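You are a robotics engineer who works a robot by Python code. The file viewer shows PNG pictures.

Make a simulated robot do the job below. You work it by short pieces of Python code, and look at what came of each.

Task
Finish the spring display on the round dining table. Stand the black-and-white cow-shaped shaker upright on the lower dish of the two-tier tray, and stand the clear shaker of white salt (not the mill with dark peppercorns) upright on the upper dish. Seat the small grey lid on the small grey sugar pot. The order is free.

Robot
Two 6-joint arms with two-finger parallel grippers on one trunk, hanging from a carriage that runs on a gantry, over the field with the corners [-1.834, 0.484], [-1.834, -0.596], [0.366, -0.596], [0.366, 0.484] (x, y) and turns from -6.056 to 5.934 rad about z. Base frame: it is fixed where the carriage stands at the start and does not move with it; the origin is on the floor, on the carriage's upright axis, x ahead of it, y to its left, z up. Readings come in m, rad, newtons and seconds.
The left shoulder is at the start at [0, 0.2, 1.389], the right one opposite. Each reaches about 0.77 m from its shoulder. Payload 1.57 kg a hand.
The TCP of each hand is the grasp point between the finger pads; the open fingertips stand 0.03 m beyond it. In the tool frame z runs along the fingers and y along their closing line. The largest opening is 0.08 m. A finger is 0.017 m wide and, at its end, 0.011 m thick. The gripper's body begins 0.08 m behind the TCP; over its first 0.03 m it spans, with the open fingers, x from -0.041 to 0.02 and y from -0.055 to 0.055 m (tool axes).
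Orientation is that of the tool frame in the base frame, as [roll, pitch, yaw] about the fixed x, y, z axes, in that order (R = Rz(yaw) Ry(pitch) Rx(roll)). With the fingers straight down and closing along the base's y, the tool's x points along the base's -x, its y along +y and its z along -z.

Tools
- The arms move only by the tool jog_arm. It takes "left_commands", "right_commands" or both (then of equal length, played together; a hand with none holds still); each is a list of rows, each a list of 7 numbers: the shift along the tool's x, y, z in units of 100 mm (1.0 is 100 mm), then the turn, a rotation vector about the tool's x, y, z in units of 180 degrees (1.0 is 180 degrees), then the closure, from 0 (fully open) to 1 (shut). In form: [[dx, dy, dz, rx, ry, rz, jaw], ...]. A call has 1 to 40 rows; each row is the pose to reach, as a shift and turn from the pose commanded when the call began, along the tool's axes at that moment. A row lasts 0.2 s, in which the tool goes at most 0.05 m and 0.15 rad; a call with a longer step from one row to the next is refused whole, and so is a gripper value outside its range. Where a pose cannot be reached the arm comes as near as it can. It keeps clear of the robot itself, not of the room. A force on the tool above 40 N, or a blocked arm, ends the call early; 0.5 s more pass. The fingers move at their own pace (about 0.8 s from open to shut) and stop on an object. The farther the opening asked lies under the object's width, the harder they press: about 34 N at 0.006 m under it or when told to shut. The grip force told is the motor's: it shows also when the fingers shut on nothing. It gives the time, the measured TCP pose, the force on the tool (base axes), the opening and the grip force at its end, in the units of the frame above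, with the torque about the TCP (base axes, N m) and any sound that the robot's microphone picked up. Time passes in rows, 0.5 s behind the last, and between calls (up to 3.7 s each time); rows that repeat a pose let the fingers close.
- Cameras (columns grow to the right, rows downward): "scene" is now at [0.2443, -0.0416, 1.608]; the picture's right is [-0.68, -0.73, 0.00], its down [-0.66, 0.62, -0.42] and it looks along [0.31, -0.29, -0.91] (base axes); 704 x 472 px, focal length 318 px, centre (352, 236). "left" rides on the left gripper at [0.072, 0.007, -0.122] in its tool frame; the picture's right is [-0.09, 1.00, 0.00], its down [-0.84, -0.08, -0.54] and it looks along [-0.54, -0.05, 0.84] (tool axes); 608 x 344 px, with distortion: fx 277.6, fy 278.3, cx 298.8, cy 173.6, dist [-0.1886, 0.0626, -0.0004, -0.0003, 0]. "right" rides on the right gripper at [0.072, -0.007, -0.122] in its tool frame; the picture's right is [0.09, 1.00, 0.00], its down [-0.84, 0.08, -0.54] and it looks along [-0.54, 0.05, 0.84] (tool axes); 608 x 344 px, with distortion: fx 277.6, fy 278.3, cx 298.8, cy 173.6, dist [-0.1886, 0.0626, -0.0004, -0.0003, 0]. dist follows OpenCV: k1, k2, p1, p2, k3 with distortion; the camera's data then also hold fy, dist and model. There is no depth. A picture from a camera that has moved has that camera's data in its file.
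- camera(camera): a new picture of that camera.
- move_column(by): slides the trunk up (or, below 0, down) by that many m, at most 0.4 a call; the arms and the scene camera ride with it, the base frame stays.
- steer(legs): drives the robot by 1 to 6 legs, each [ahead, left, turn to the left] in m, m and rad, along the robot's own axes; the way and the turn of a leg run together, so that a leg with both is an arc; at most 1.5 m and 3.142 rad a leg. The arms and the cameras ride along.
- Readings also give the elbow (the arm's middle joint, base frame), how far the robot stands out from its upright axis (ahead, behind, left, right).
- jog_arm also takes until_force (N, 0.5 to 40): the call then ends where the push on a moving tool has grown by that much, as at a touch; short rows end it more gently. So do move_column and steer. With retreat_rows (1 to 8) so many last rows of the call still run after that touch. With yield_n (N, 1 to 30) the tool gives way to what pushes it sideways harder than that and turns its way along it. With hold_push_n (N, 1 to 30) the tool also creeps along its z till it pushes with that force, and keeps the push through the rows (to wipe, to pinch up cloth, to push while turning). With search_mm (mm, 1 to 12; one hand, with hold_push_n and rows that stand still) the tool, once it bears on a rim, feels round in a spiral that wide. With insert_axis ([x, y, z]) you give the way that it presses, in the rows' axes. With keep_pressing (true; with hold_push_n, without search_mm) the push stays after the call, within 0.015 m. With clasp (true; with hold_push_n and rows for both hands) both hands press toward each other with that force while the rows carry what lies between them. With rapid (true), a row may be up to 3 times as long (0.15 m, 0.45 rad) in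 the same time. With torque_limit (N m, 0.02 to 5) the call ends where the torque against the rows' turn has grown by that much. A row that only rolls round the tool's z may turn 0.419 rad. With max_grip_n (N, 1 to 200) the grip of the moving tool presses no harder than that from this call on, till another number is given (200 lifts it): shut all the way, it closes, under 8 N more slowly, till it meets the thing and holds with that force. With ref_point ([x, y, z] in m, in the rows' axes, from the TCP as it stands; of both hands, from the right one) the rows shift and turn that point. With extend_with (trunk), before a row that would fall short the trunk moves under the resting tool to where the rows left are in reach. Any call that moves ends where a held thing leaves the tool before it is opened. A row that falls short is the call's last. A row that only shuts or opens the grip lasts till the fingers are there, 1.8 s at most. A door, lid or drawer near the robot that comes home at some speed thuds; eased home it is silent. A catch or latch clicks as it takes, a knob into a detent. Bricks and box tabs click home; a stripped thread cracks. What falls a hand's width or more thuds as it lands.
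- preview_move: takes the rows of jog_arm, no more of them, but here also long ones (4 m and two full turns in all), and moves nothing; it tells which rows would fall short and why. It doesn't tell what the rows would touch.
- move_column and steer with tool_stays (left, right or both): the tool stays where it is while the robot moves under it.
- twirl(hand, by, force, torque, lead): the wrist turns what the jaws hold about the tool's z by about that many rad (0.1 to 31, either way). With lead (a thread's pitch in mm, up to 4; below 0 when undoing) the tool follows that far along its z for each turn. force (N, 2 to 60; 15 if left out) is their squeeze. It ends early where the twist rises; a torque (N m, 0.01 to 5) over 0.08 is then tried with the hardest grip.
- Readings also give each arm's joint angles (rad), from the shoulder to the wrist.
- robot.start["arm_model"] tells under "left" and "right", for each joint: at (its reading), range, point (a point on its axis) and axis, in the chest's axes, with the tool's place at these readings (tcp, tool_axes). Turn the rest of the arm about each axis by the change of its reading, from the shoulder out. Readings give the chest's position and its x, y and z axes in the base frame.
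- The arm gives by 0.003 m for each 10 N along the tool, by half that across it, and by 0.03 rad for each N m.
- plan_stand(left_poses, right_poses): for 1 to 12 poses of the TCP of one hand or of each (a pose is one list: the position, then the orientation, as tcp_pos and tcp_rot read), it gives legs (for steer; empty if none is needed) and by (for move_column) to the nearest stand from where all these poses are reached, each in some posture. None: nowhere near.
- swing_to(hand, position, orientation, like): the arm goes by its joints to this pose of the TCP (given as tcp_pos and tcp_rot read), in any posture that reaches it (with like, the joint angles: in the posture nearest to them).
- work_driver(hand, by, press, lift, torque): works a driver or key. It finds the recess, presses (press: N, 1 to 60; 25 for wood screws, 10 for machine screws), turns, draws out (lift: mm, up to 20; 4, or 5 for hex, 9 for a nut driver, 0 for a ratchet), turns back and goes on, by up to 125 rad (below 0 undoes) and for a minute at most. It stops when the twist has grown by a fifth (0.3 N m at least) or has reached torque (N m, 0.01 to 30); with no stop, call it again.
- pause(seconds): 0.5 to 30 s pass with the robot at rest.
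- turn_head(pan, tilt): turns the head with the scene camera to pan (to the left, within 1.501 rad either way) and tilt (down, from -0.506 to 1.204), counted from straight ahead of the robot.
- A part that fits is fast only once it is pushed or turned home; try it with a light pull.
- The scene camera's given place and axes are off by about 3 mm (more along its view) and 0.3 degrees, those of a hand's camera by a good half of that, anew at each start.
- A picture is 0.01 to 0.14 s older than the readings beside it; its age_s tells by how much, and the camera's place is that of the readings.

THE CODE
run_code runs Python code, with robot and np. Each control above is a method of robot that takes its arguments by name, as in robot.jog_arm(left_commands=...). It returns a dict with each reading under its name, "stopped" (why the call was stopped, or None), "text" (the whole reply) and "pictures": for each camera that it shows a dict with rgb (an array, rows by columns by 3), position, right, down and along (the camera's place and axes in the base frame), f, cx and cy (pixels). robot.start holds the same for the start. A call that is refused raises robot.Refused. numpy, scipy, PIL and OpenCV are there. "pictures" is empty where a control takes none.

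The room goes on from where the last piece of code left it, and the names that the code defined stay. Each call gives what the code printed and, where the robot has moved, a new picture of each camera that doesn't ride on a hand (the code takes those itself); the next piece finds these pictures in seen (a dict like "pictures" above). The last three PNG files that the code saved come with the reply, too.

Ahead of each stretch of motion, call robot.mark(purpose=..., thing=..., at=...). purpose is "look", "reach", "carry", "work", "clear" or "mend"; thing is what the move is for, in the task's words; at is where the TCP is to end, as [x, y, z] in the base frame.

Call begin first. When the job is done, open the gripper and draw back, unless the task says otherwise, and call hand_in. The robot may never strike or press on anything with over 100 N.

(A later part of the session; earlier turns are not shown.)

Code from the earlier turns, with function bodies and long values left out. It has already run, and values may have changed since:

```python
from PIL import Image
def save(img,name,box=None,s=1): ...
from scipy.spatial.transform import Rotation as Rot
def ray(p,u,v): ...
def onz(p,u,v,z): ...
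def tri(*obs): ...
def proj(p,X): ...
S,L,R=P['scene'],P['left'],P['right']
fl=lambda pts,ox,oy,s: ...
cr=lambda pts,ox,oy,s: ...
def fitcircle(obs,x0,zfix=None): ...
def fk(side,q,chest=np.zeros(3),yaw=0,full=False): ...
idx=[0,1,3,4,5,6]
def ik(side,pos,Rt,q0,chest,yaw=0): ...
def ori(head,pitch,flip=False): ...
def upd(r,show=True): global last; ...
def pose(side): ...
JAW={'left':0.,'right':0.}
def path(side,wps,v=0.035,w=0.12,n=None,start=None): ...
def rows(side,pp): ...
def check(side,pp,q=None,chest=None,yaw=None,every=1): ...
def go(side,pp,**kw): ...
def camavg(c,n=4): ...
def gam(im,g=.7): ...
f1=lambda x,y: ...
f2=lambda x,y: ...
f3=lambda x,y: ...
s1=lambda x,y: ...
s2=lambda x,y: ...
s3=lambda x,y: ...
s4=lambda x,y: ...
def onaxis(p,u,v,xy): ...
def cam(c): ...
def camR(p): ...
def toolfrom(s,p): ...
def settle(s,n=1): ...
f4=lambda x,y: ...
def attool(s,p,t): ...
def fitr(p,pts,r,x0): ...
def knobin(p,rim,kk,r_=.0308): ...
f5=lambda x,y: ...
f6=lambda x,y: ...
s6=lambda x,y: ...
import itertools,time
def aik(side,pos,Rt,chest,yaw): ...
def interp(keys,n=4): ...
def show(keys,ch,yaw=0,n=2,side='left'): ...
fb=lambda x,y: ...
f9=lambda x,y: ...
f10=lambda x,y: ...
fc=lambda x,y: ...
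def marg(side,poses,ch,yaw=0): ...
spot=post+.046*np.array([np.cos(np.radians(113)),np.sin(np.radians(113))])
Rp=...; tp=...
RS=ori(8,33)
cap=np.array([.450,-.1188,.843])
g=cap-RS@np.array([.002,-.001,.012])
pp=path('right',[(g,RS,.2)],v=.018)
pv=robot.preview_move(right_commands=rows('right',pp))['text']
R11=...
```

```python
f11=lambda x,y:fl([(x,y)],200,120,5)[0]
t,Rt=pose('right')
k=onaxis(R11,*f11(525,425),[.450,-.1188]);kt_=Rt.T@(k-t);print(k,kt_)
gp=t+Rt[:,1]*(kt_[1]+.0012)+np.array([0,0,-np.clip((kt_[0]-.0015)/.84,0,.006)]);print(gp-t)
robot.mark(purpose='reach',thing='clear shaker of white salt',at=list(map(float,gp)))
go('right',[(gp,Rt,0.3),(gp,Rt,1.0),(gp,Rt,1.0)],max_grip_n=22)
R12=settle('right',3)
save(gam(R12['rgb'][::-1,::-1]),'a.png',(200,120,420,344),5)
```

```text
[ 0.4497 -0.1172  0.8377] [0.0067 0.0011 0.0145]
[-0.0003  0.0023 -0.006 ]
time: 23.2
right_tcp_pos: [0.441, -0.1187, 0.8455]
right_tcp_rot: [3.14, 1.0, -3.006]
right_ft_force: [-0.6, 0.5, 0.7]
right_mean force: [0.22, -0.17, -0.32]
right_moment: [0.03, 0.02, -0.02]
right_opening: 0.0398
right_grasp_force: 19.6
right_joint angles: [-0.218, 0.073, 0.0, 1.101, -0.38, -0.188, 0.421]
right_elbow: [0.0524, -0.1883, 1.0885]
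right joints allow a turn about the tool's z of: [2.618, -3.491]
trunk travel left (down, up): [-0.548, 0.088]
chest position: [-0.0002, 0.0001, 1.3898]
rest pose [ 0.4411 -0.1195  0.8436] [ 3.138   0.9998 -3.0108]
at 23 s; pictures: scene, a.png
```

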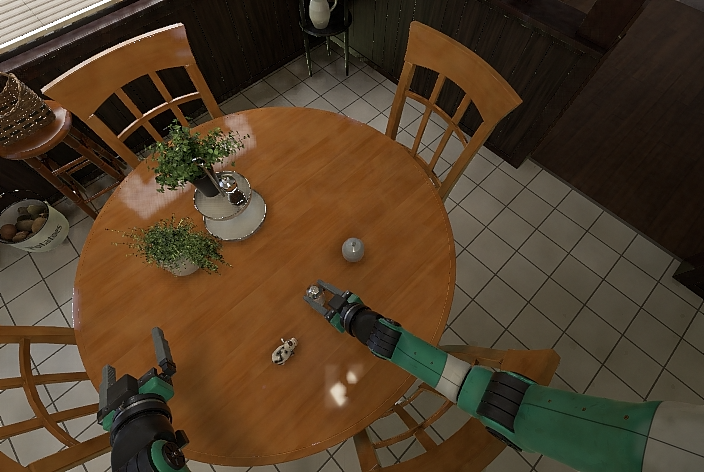

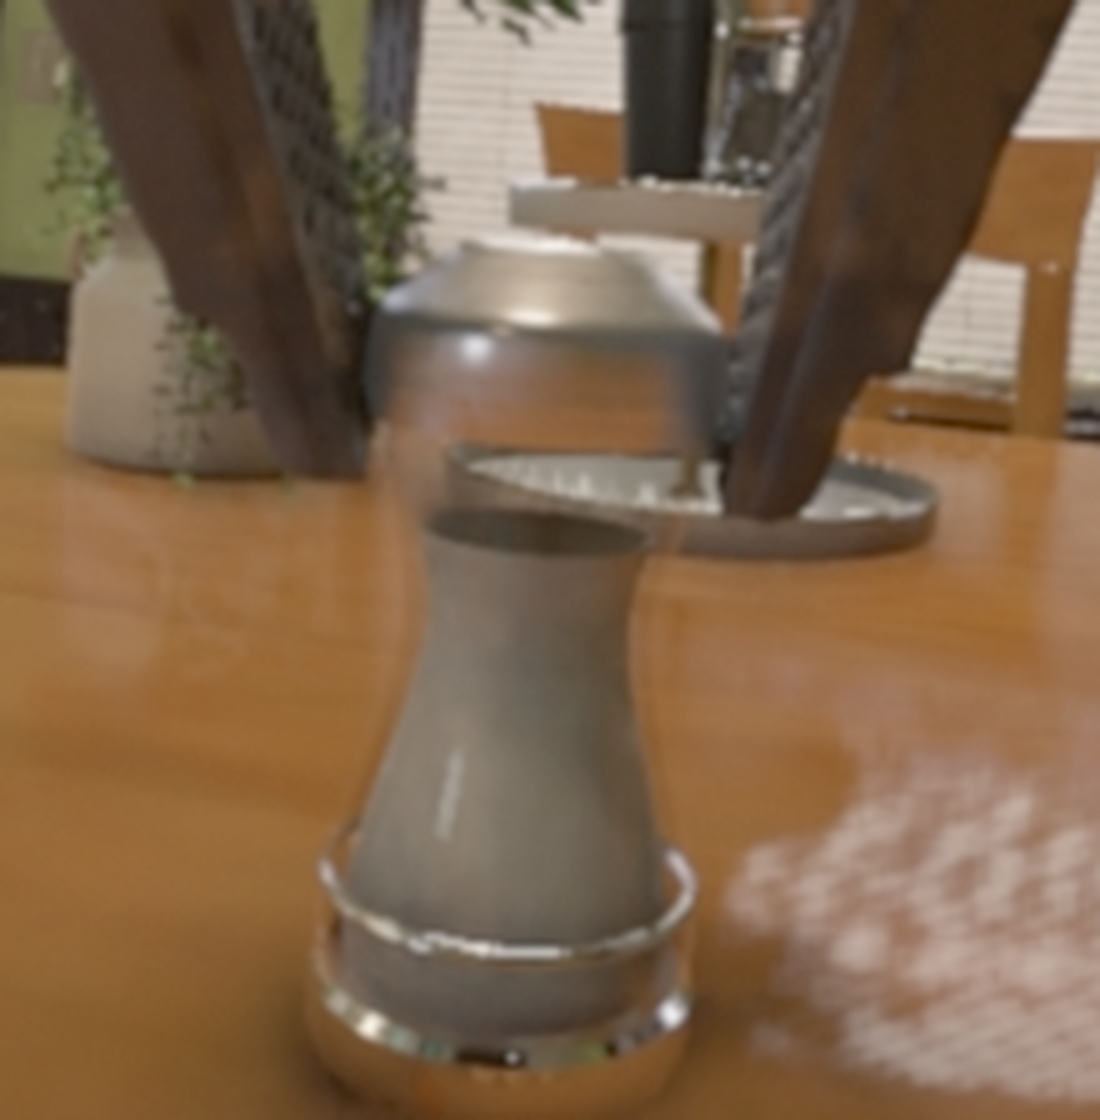

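```python
t,Rt=pose('right');salt_t=Rt.T@(np.array([.450,-.1183,.760])-t);print(salt_t)
pr=path('right',[(t+[0,-.012,.05],ori(6,33),1),((.435,-.27,.965),ori(-8,33),1),((.42,-.42,.982),ori(-24,33),1)],v=.034)
sh=np.array([0,.2,0]);l0,_=pose('left')
pl=path('left',[(sh+Rot.from_euler('z',a,degrees=True).apply(l0-sh)+[0,0,dz],ori(a,pt),0) for a,pt,dz in((-14,30,.003),(-28,29,.005))],n=len(pr))
pv=robot.preview_move(right_commands=rows('right',pr),left_commands=rows('left',pl))['text'];print(pv)
if 'fall short' not in pv:
    robot.mark(purpose='carry',thing='clear shaker of white salt',at=[.797,-.059,.949])
    r=upd(robot.jog_arm(right_commands=rows('right',pr),left_commands=rows('left',pl)))
    if r['stopped'] is None and r['right_opening']>.03:
        r=upd(robot.steer(legs=[[.28,.39,0]]))
    R13=settle('right',3);L2=settle('left',3);S7=camavg('scene')
    save(gam(R13['rgb'][::-1,::-1]),'a.png',None,2);save(gam(L2['rgb'][::-1,::-1]),'b.png',None,2)
```

```text
[ 0.0654 -0.0002  0.0527]
every row is in reach
time: 26.7
left_tcp_pos: [0.4593, -0.0458, 1.0435]
left_tcp_rot: [3.138, 1.064, 2.644]
left_ft_force: [-0.5, 0.1, -0.6]
left_moment: [0.01, -0.01, -0.03]
left_opening: 0.0801
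left_grasp_force: 0.2
left_joint angles: [-0.49, 0.201, 0.0, 1.744, 0.002, -0.88, -0.003]
left_elbow: [0.0844, 0.1565, 1.0982]
right_tcp_pos: [0.419, -0.4184, 0.9841]
right_tcp_rot: [3.141, 0.993, 2.726]
right_ft_force: [0.1, -0.1, -2.3]
right_moment: [-0.02, 0.04, 0.01]
right_opening: 0.0398
right_grasp_force: 20.4
right_joint angles: [0.524, 0.051, 0.0, 1.744, 0.129, -0.808, -0.148]
right_elbow: [0.0442, -0.2262, 1.088]
left joints allow a turn about the tool's z of: [2.967, -2.967]
right joints allow a turn about the tool's z of: [3.142, -2.793]
trunk travel left (down, up): [-0.548, 0.088]
robot x, y, heading: [0.0001, 0.0009, -0.006]
stands out: [0.51, 0.094, 0.285, 0.458]
chest position: [-0.0002, 0.0001, 1.3898]
chest axes: [[1.0, 0.0, 0.0], [0.0, 1.0, 0.0001], [0.0, -0.0001, 1.0]]
head pan, tilt: [-0.754, 1.133]
time: 29.6
left_tcp_pos: [0.7432, 0.3251, 1.0432]
left_tcp_rot: [3.141, 1.063, 2.639]
left_ft_force: [-0.3, 0.1, -0.1]
left_moment: [0.0, -0.02, 0.0]
left_opening: 0.0801
left_grasp_force: 0.0
left_joint angles: [-0.49, 0.199, 0.0, 1.744, 0.002, -0.88, -0.003]
left_elbow: [0.3688, 0.5298, 1.1024]
right_tcp_pos: [0.7021, -0.0467, 0.9855]
right_tcp_rot: [3.139, 0.99, 2.717]
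right_ft_force: [0.7, 0.0, -0.9]
right_moment: [0.05, 0.04, 0.01]
right_opening: 0.0398
right_grasp_force: 20.0
right_joint angles: [0.524, 0.051, 0.0, 1.745, 0.129, -0.81, -0.148]
right_elbow: [0.3232, 0.1483, 1.0882]
trunk travel left (down, up): [-0.548, 0.088]
robot x, y, heading: [0.2866, 0.3753, -0.007]
stands out: [0.509, 0.094, 0.285, 0.458]
chest position: [0.2854, 0.3764, 1.3884]
chest axes: [[1.0, -0.0084, -0.0002], [0.0084, 1.0, 0.0], [0.0002, 0.0, 1.0]]
head pan, tilt: [-0.754, 1.133]
rest pose [ 0.7025 -0.0466  0.9837] [3.1382 0.9915 2.7163]
rest pose [0.7433 0.3226 1.0441] [-3.1384  1.0643  2.6406]
at 30 s; pictures: scene, a.png, b.png
```

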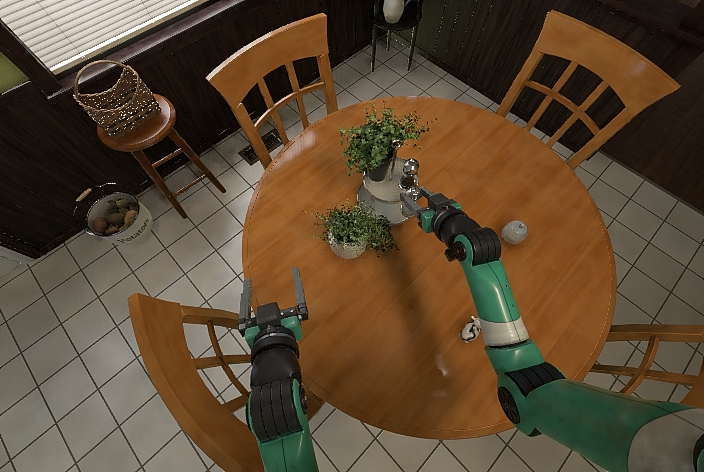

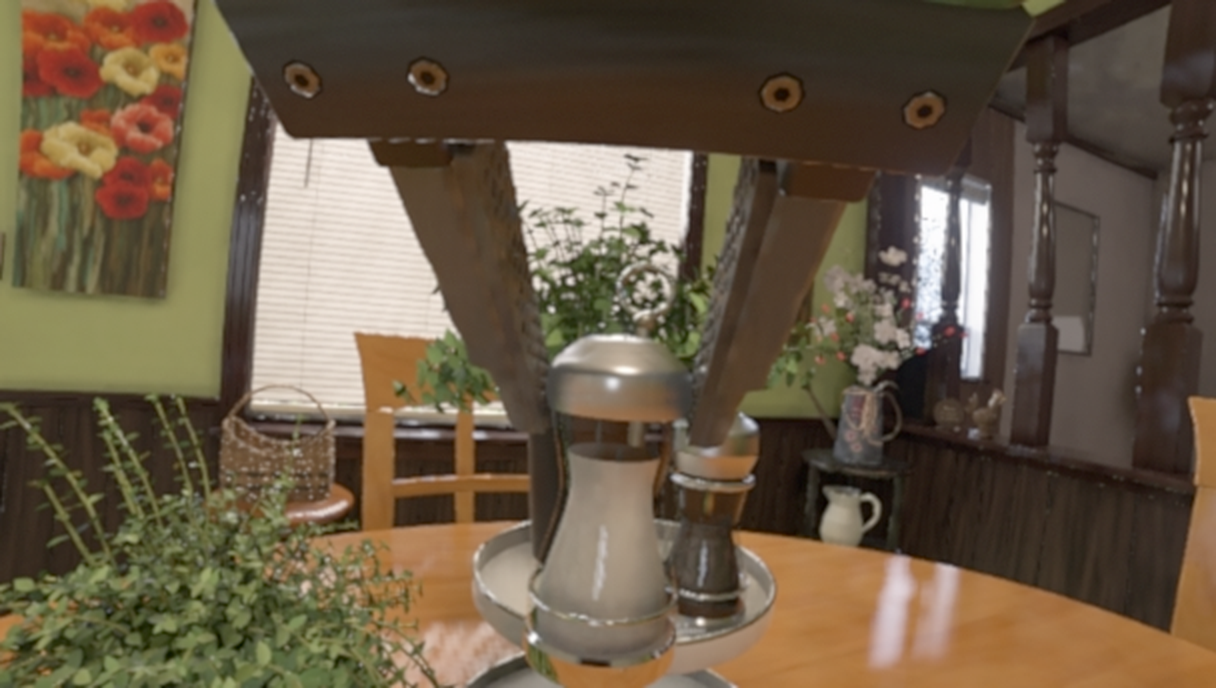

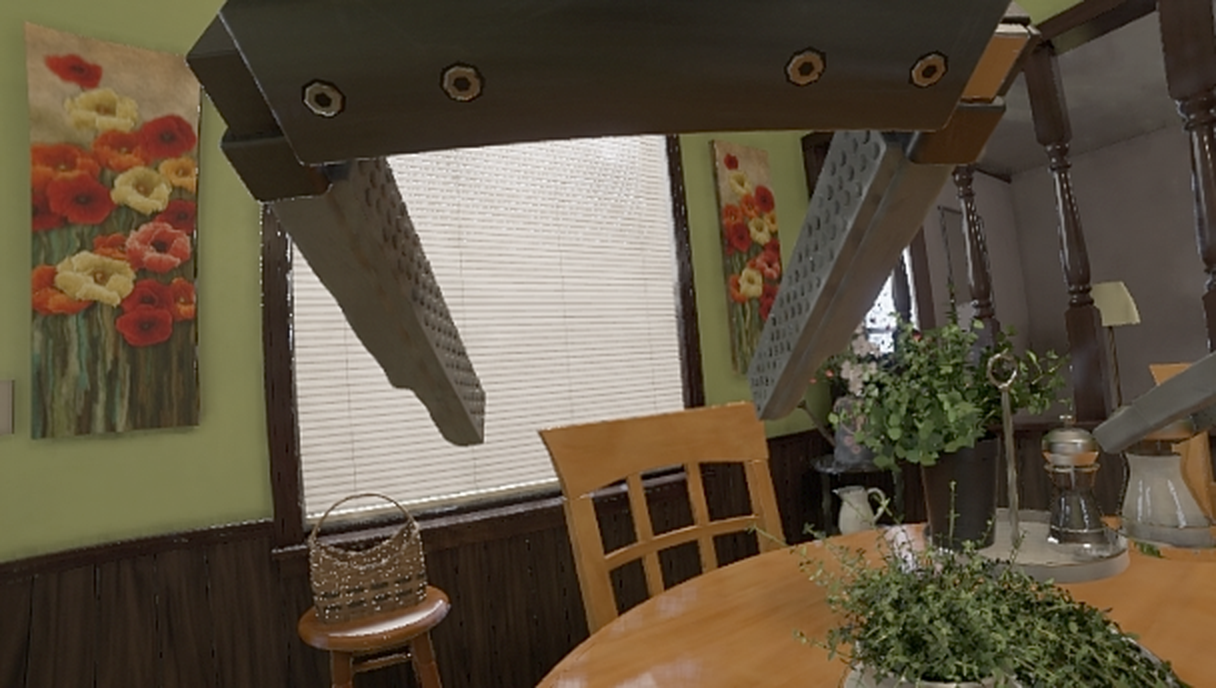

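```python
from PIL import ImageDraw
def circ(c,r,n=90):
    th=np.linspace(0,2*np.pi,n);return np.c_[c[0]+r*np.cos(th),c[1]+r*np.sin(th),np.full(n,c[2])]
def over(p,name,box,s,curves,flip=False,g=.7):
    im=Image.fromarray(gam(p['rgb'][::-1,::-1] if flip else p['rgb'],g)).crop(box);im=im.resize((im.width*s,im.height*s),Image.LANCZOS);d=ImageDraw.Draw(im)
    for C,col in curves:
        uv=proj(p,C)
        if flip: uv=np.array([608,344])-uv
        for u,v in (uv-box[:2])*s: d.ellipse((u-1.5,v-1.5,u+1.5,v+1.5),fill=col)
    im.save(name)
t,Rt=pose('right');sb=t+Rt@salt_t
tray=[(circ([.8222,-.108,.874],.0765),'red'),(circ([.8222,-.108,.7745],.0915),'red'),(np.c_[np.full(30,.8222),np.full(30,-.108),np.linspace(.765,1.015,30)],'red'),(circ([.7805,-.129,.947],.02,30),'yellow')]
cv_=tray+[(circ(np.r_[spot,.865],.022,30),'cyan'),(circ(sb,.022,30),'blue')]
over(R13,'a.png',(190,110,420,344),5,cv_,True);over(L2,'b.png',(420,160,608,310),6,cv_,True);over(S7,'c.png',(330,120,450,250),9,cv_)
```

```text
at 30 s; pictures: a.png, b.png, c.png
```

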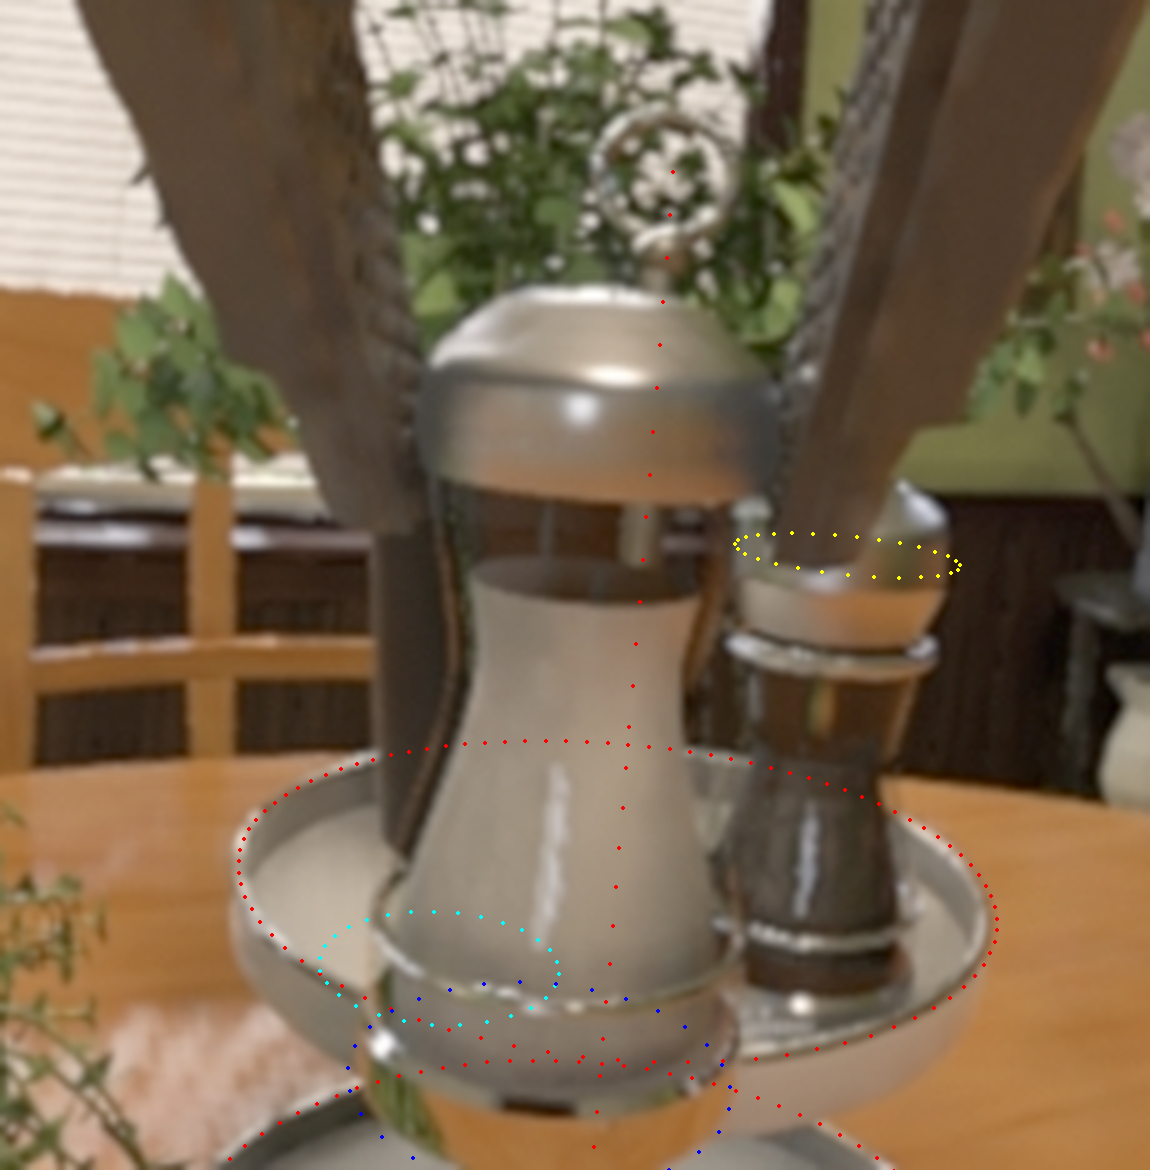

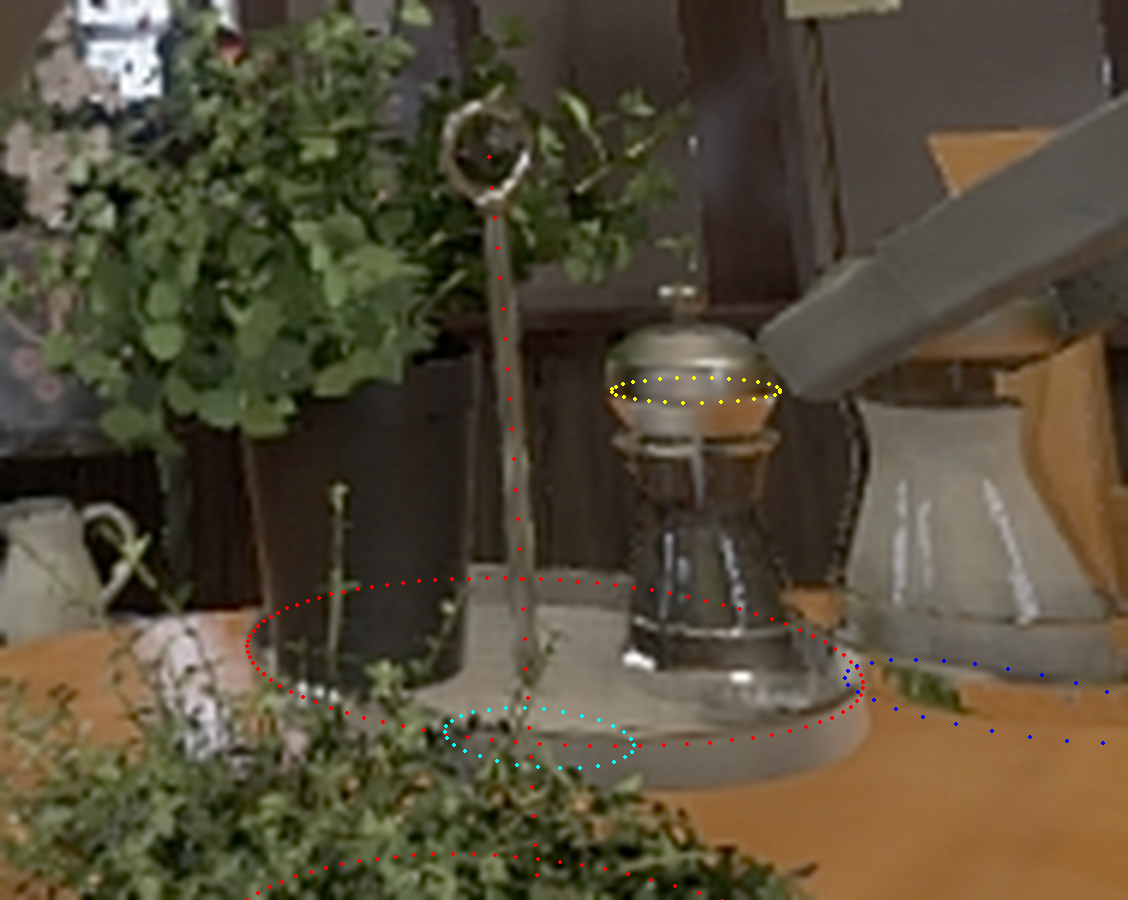

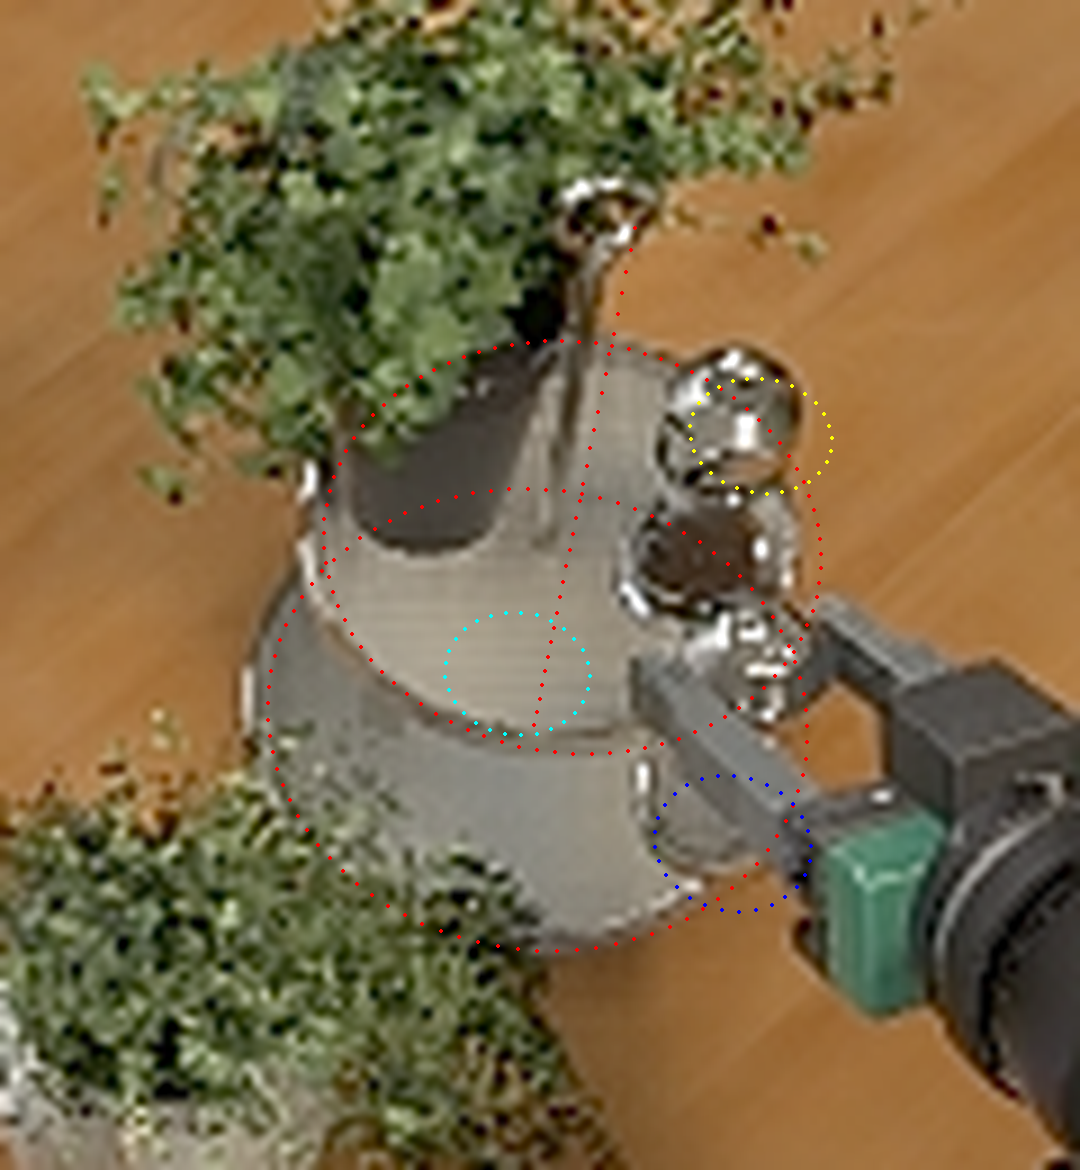

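```python
Rp=ori(-45,32.8);R_m=ori(-36,32.8)
hov=np.r_[spot,.885]-Rp@salt_t
pp=path('right',[(np.array([.76,-.045,.893])-R_m@salt_t,R_m,1),(hov,Rp,1)],v=.016)
mill=np.array([.7805,-.129])
def fingerpts(p,Rr,op):
    out=[]
    for sg in(1,-1):
        for z in np.linspace(-.06,.03,19):
            th=.011 if z>.012 else .016
            for x in(-.0085,.0085):
                for y in(op/2,op/2+th): out.append(p+Rr@np.array([x,sg*y,z]))
    return np.array(out)
print([round(float(np.linalg.norm(fingerpts(p,Rr,.04)[:,:2]-mill,axis=1).min()-.021),3) for p,Rr,j in pp],np.linalg.norm(fingerpts(hov,Rp,.052)[:,:2]-mill,axis=1).min()-.021)
pv=robot.preview_move(right_commands=rows('right',pp+[(hov-[0,0,.026],Rp,1)]))['text'];print(pv)
if 'fall short' not in pv:
    robot.mark(purpose='carry',thing='clear shaker of white salt',at=list(map(float,hov-[0,0,.021])))
    go('right',pp)
    R14=settle('right',3);L3=camavg('left',3);S8=camavg('scene')
    t,Rt=pose('right');cv_=tray+[(circ(np.r_[spot,.865],.022,30),'cyan'),(circ(t+Rt@salt_t,.022,30),'blue')]
    over(R14,'a.png',(160,130,470,344),4,cv_,True);over(L3,'b.png',(420,160,608,310),6,cv_,True);over(S8,'c.png',(330,120,450,250),9,[])
```

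```text
[0.052, 0.047, 0.04, 0.034, 0.028, 0.022, 0.016, 0.012, 0.01] 0.004573873086837491
every row is in reach
time: 31.8
right_tcp_pos: [0.799, -0.0573, 0.9708]
right_tcp_rot: [-3.137, 1.0, 2.367]
right_ft_force: [0.3, -0.1, -0.9]
right_moment: [0.02, 0.03, -0.01]
right_opening: 0.0398
right_grasp_force: 19.9
right_joint angles: [0.248, 0.433, 0.0, 1.129, -0.668, -0.747, 0.826]
right_elbow: [0.4369, 0.1341, 1.1303]
right joints allow a turn about the tool's z of: [2.094, -3.84]
trunk travel left (down, up): [-0.548, 0.088]
chest position: [0.2858, 0.3768, 1.3884]
rest pose [ 0.8006 -0.0567  0.9704] [-3.1412  0.9993  2.3644]
at 32 s; pictures: scene, a.png, b.png, c.png
```

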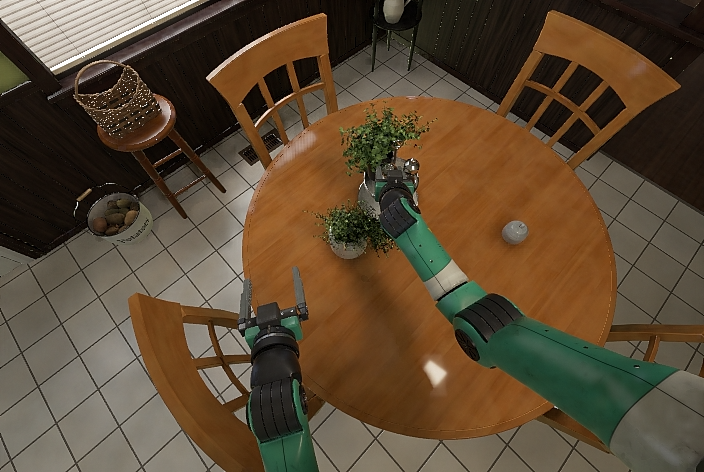

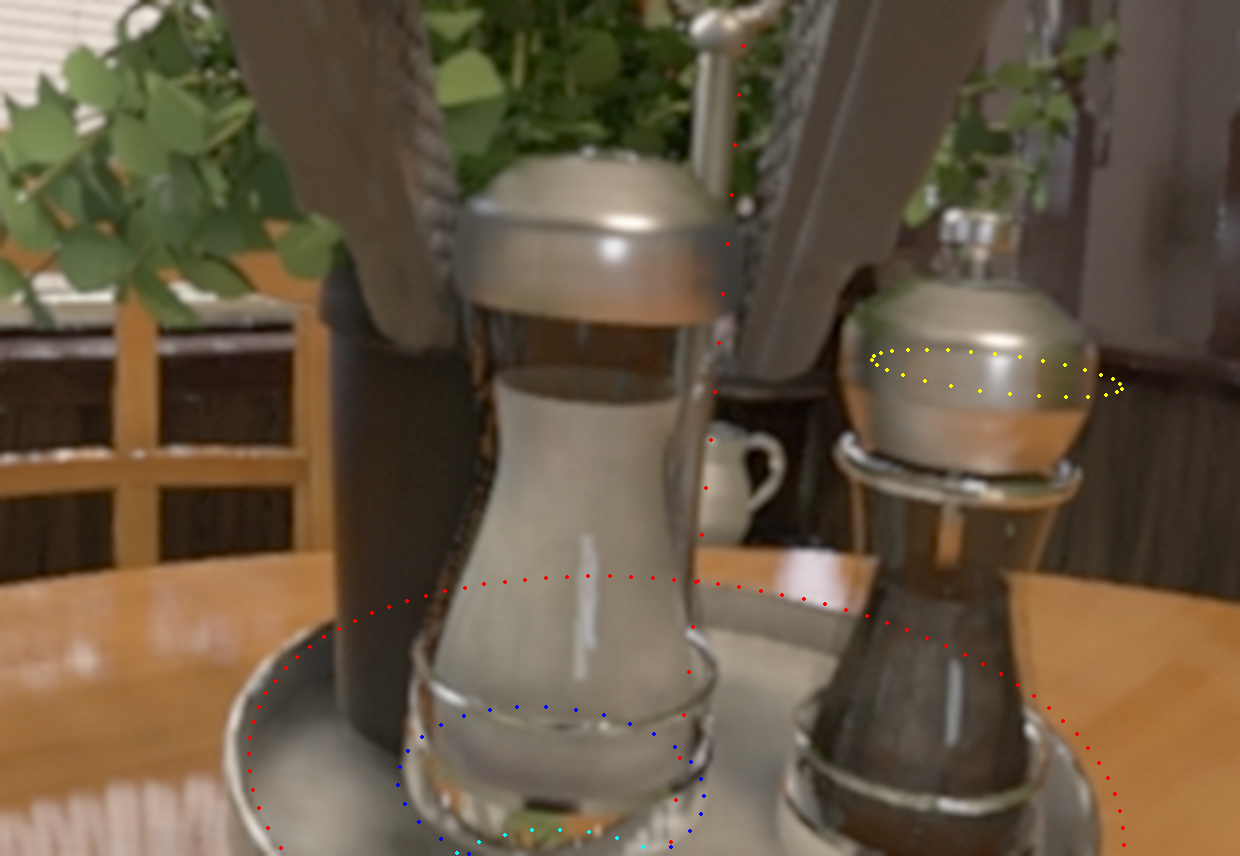

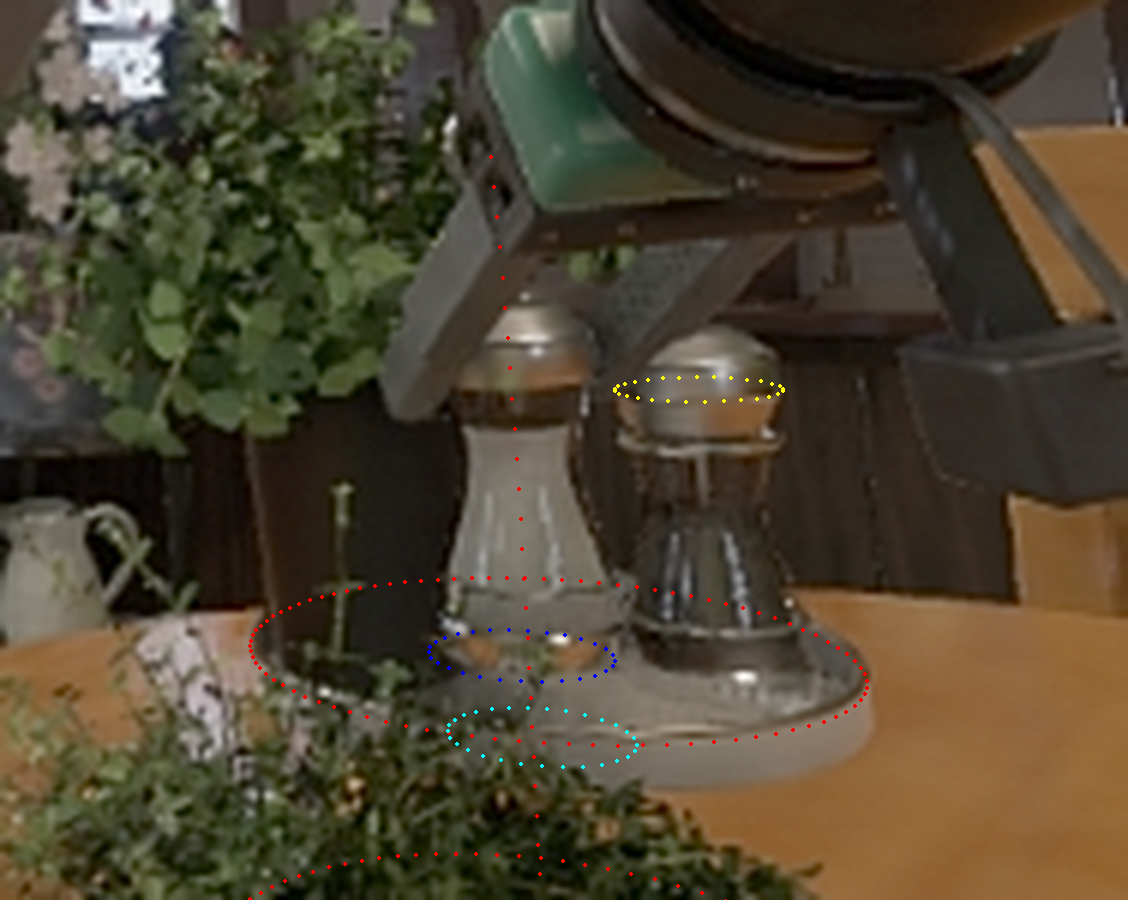

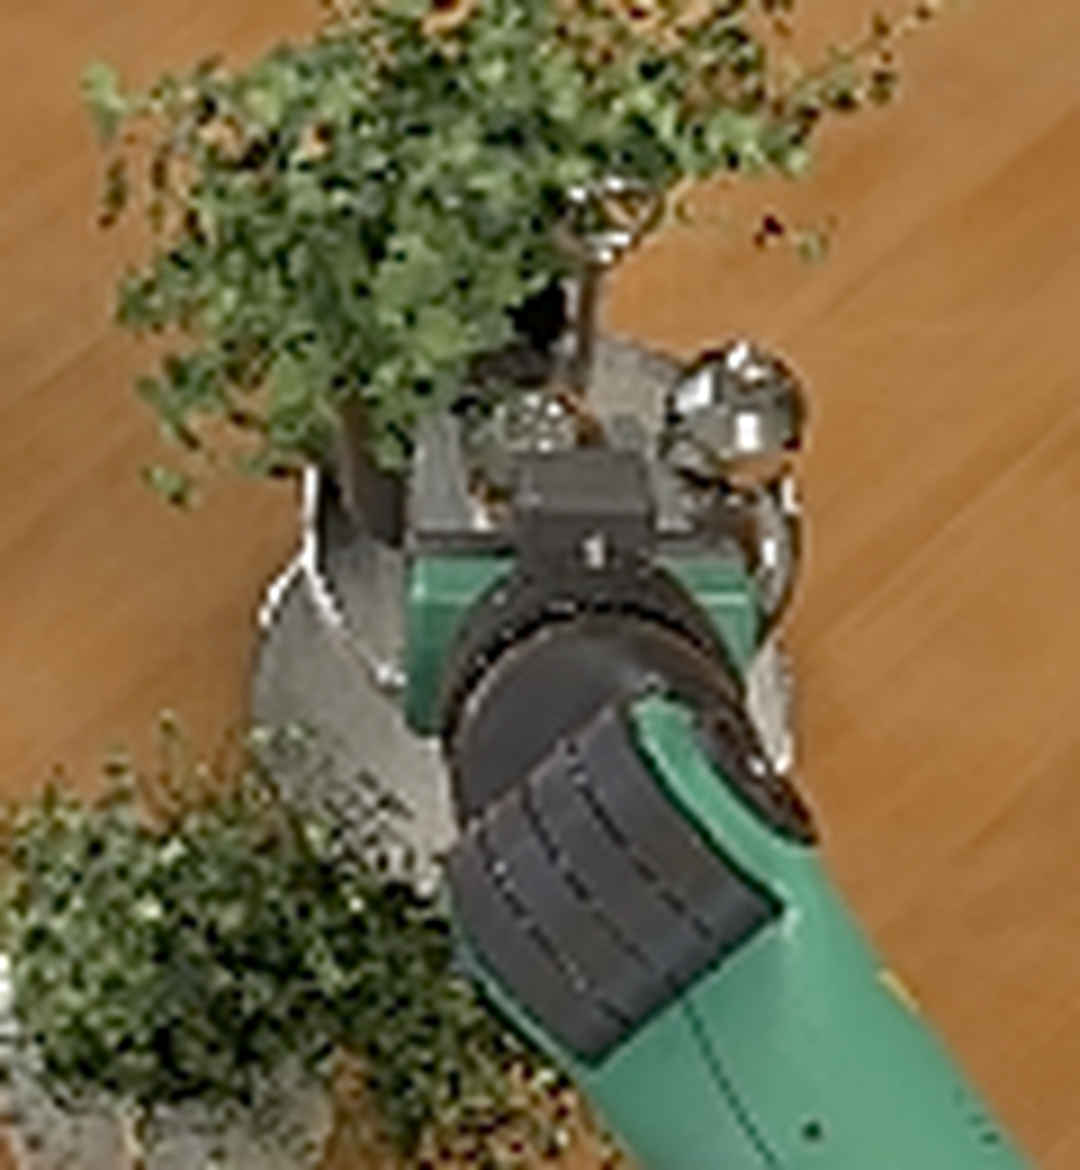

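```python
t,Rt=pose('right')
over(L3,'c.png',(480,120,608,290),6,[(np.array([R14['position']+[0,0,dz] for dz in(-.02,-.01,0,.01,.02)]),'red')],True,.5)
pp=[(t-[0,0,dz],Rt,1) for dz in(.004,.009,.013,.016,.018,.020,.022,.024,.026,.028)]
go('right',pp,until_force=3)
R15=settle('right',3);L4=camavg('left',3)
over(R15,'a.png',(160,130,470,344),4,[],True);over(L4,'b.png',(420,160,608,310),6,[],True)
```

```text
time: 34.0
right_tcp_pos: [0.7977, -0.0585, 0.9494]
right_tcp_rot: [-3.139, 1.002, 2.357]
right_ft_force: [0.7, -0.5, 0.6]
right_moment: [0.01, -0.04, -0.02]
right_opening: 0.0398
right_grasp_force: 20.4
right_joint angles: [0.248, 0.452, 0.0, 1.005, -0.757, -0.672, 0.942]
right_elbow: [0.4412, 0.1345, 1.134]
right joints allow a turn about the tool's z of: [2.094, -3.84]
trunk travel left (down, up): [-0.548, 0.088]
chest position: [0.2859, 0.3767, 1.3884]
stopped in row 8 (right hand): the force on the tool changed by as much as was asked; the commanded pose now lies on the row's line, as far along as the tool got
rest pose [ 0.7993 -0.0592  0.9482] [3.1411 1.0017 2.3545]
at 34 s; pictures: scene, c.png, a.png, b.png
```

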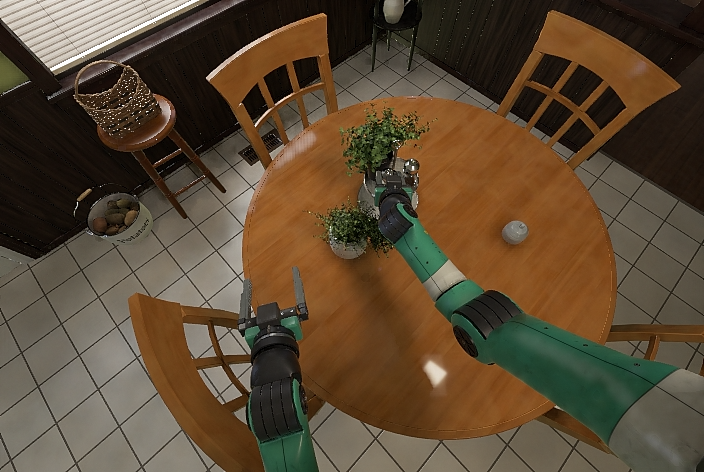

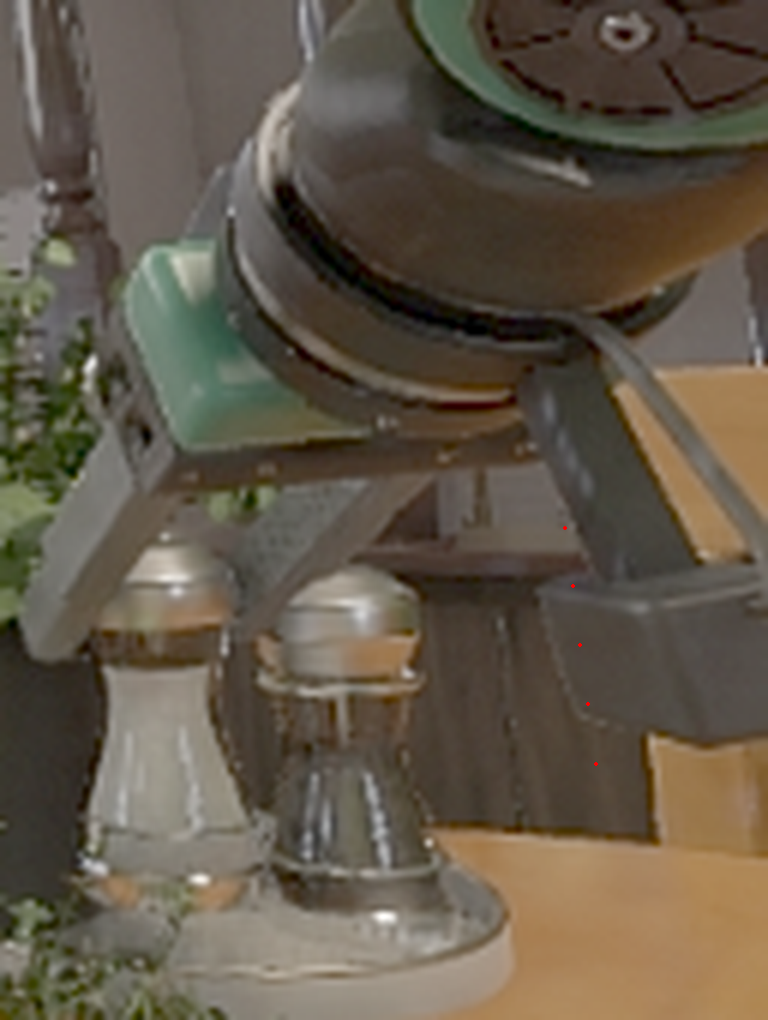

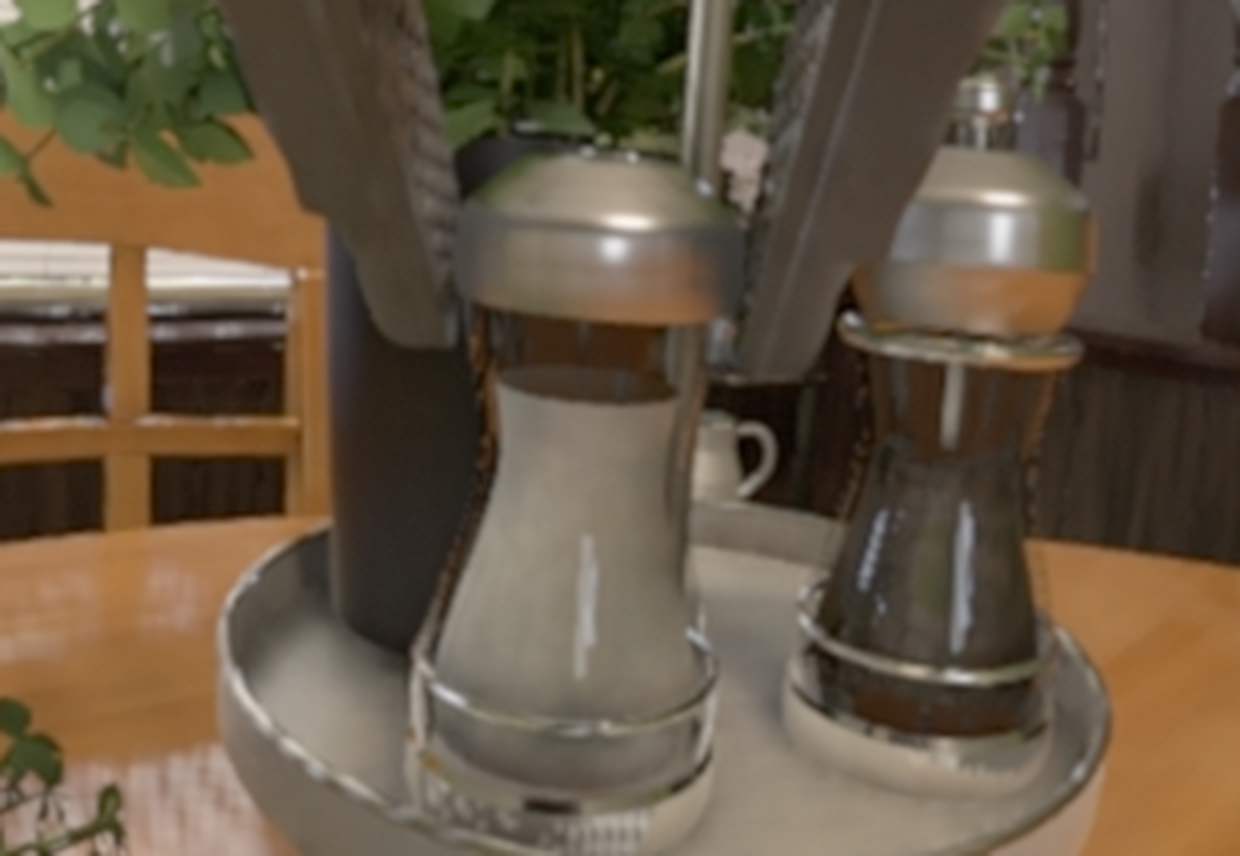

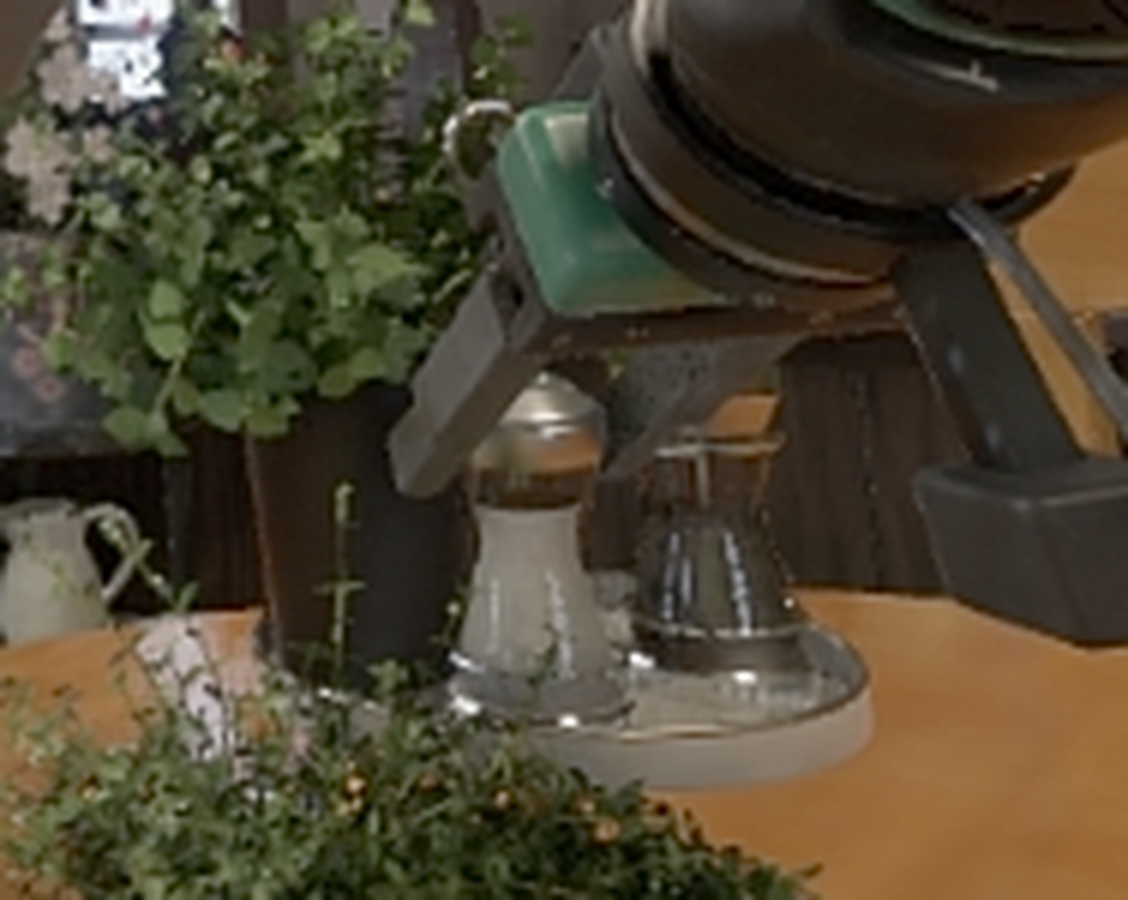

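```python
t,Rt=pose('right');h=np.array([np.cos(np.radians(-45)),np.sin(np.radians(-45)),0])
JAW['right']=.37
e1=t-.06*h+[0,0,.012]
pp=[(t,Rt,.37),(t,Rt,.37)]+path('right',[(t-.035*h+[0,0,.005],Rt,.37),(e1,ori(-44,32),.33)],v=.018)
pv=robot.preview_move(right_commands=rows('right',pp))['text'];print(pv)
if 'fall short' not in pv:
    robot.mark(purpose='clear',thing='clear shaker of white salt',at=list(map(float,e1)))
    go('right',pp)
    R16=settle('right',3);L5=settle('left',3)
    save(gam(R16['rgb'][::-1,::-1]),'a.png',None,2);over(L5,'b.png',(420,160,608,310),6,[],True)
print('right chair',onz(S7,551,11,.968),onz(S7,680,85,.968),onz(S,522,101,.968),onz(S,447,190,.6))
print('left chair',onz(S7,132,294,.968),onz(S7,190,420,.985),onz(S7,235,470,.985))
```

```text
every row is in reach
time: 36.5
right_tcp_pos: [0.7537, -0.0177, 0.9623]
right_tcp_rot: [-3.141, 1.009, 2.375]
right_ft_force: [-0.2, 0.0, 0.1]
right_moment: [0.0, 0.0, 0.0]
right_opening: 0.0539
right_grasp_force: 0.0
right_joint angles: [0.171, 0.23, 0.0, 1.4, -0.688, -0.834, 0.845]
right_elbow: [0.3869, 0.1563, 1.1014]
right joints allow a turn about the tool's z of: [2.094, -3.84]
trunk travel left (down, up): [-0.548, 0.088]
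chest position: [0.2858, 0.3767, 1.3884]
rest pose [ 0.7542 -0.0183  0.9612] [3.1391 1.0089 2.3723]
rest pose [0.7438 0.3229 1.0442] [-3.1388  1.0646  2.6404]
right chair [ 0.8855 -0.9226  0.968 ] [ 0.4431 -0.8813  0.968 ] [ 0.4408 -0.8726  0.968 ] [ 0.4827 -0.7547  0.6   ]
left chair [0.9623 0.54   0.968 ] [0.6809 0.5677 0.985 ] [0.57   0.5527 0.985 ]
at 37 s; pictures: scene, a.png, b.png
```

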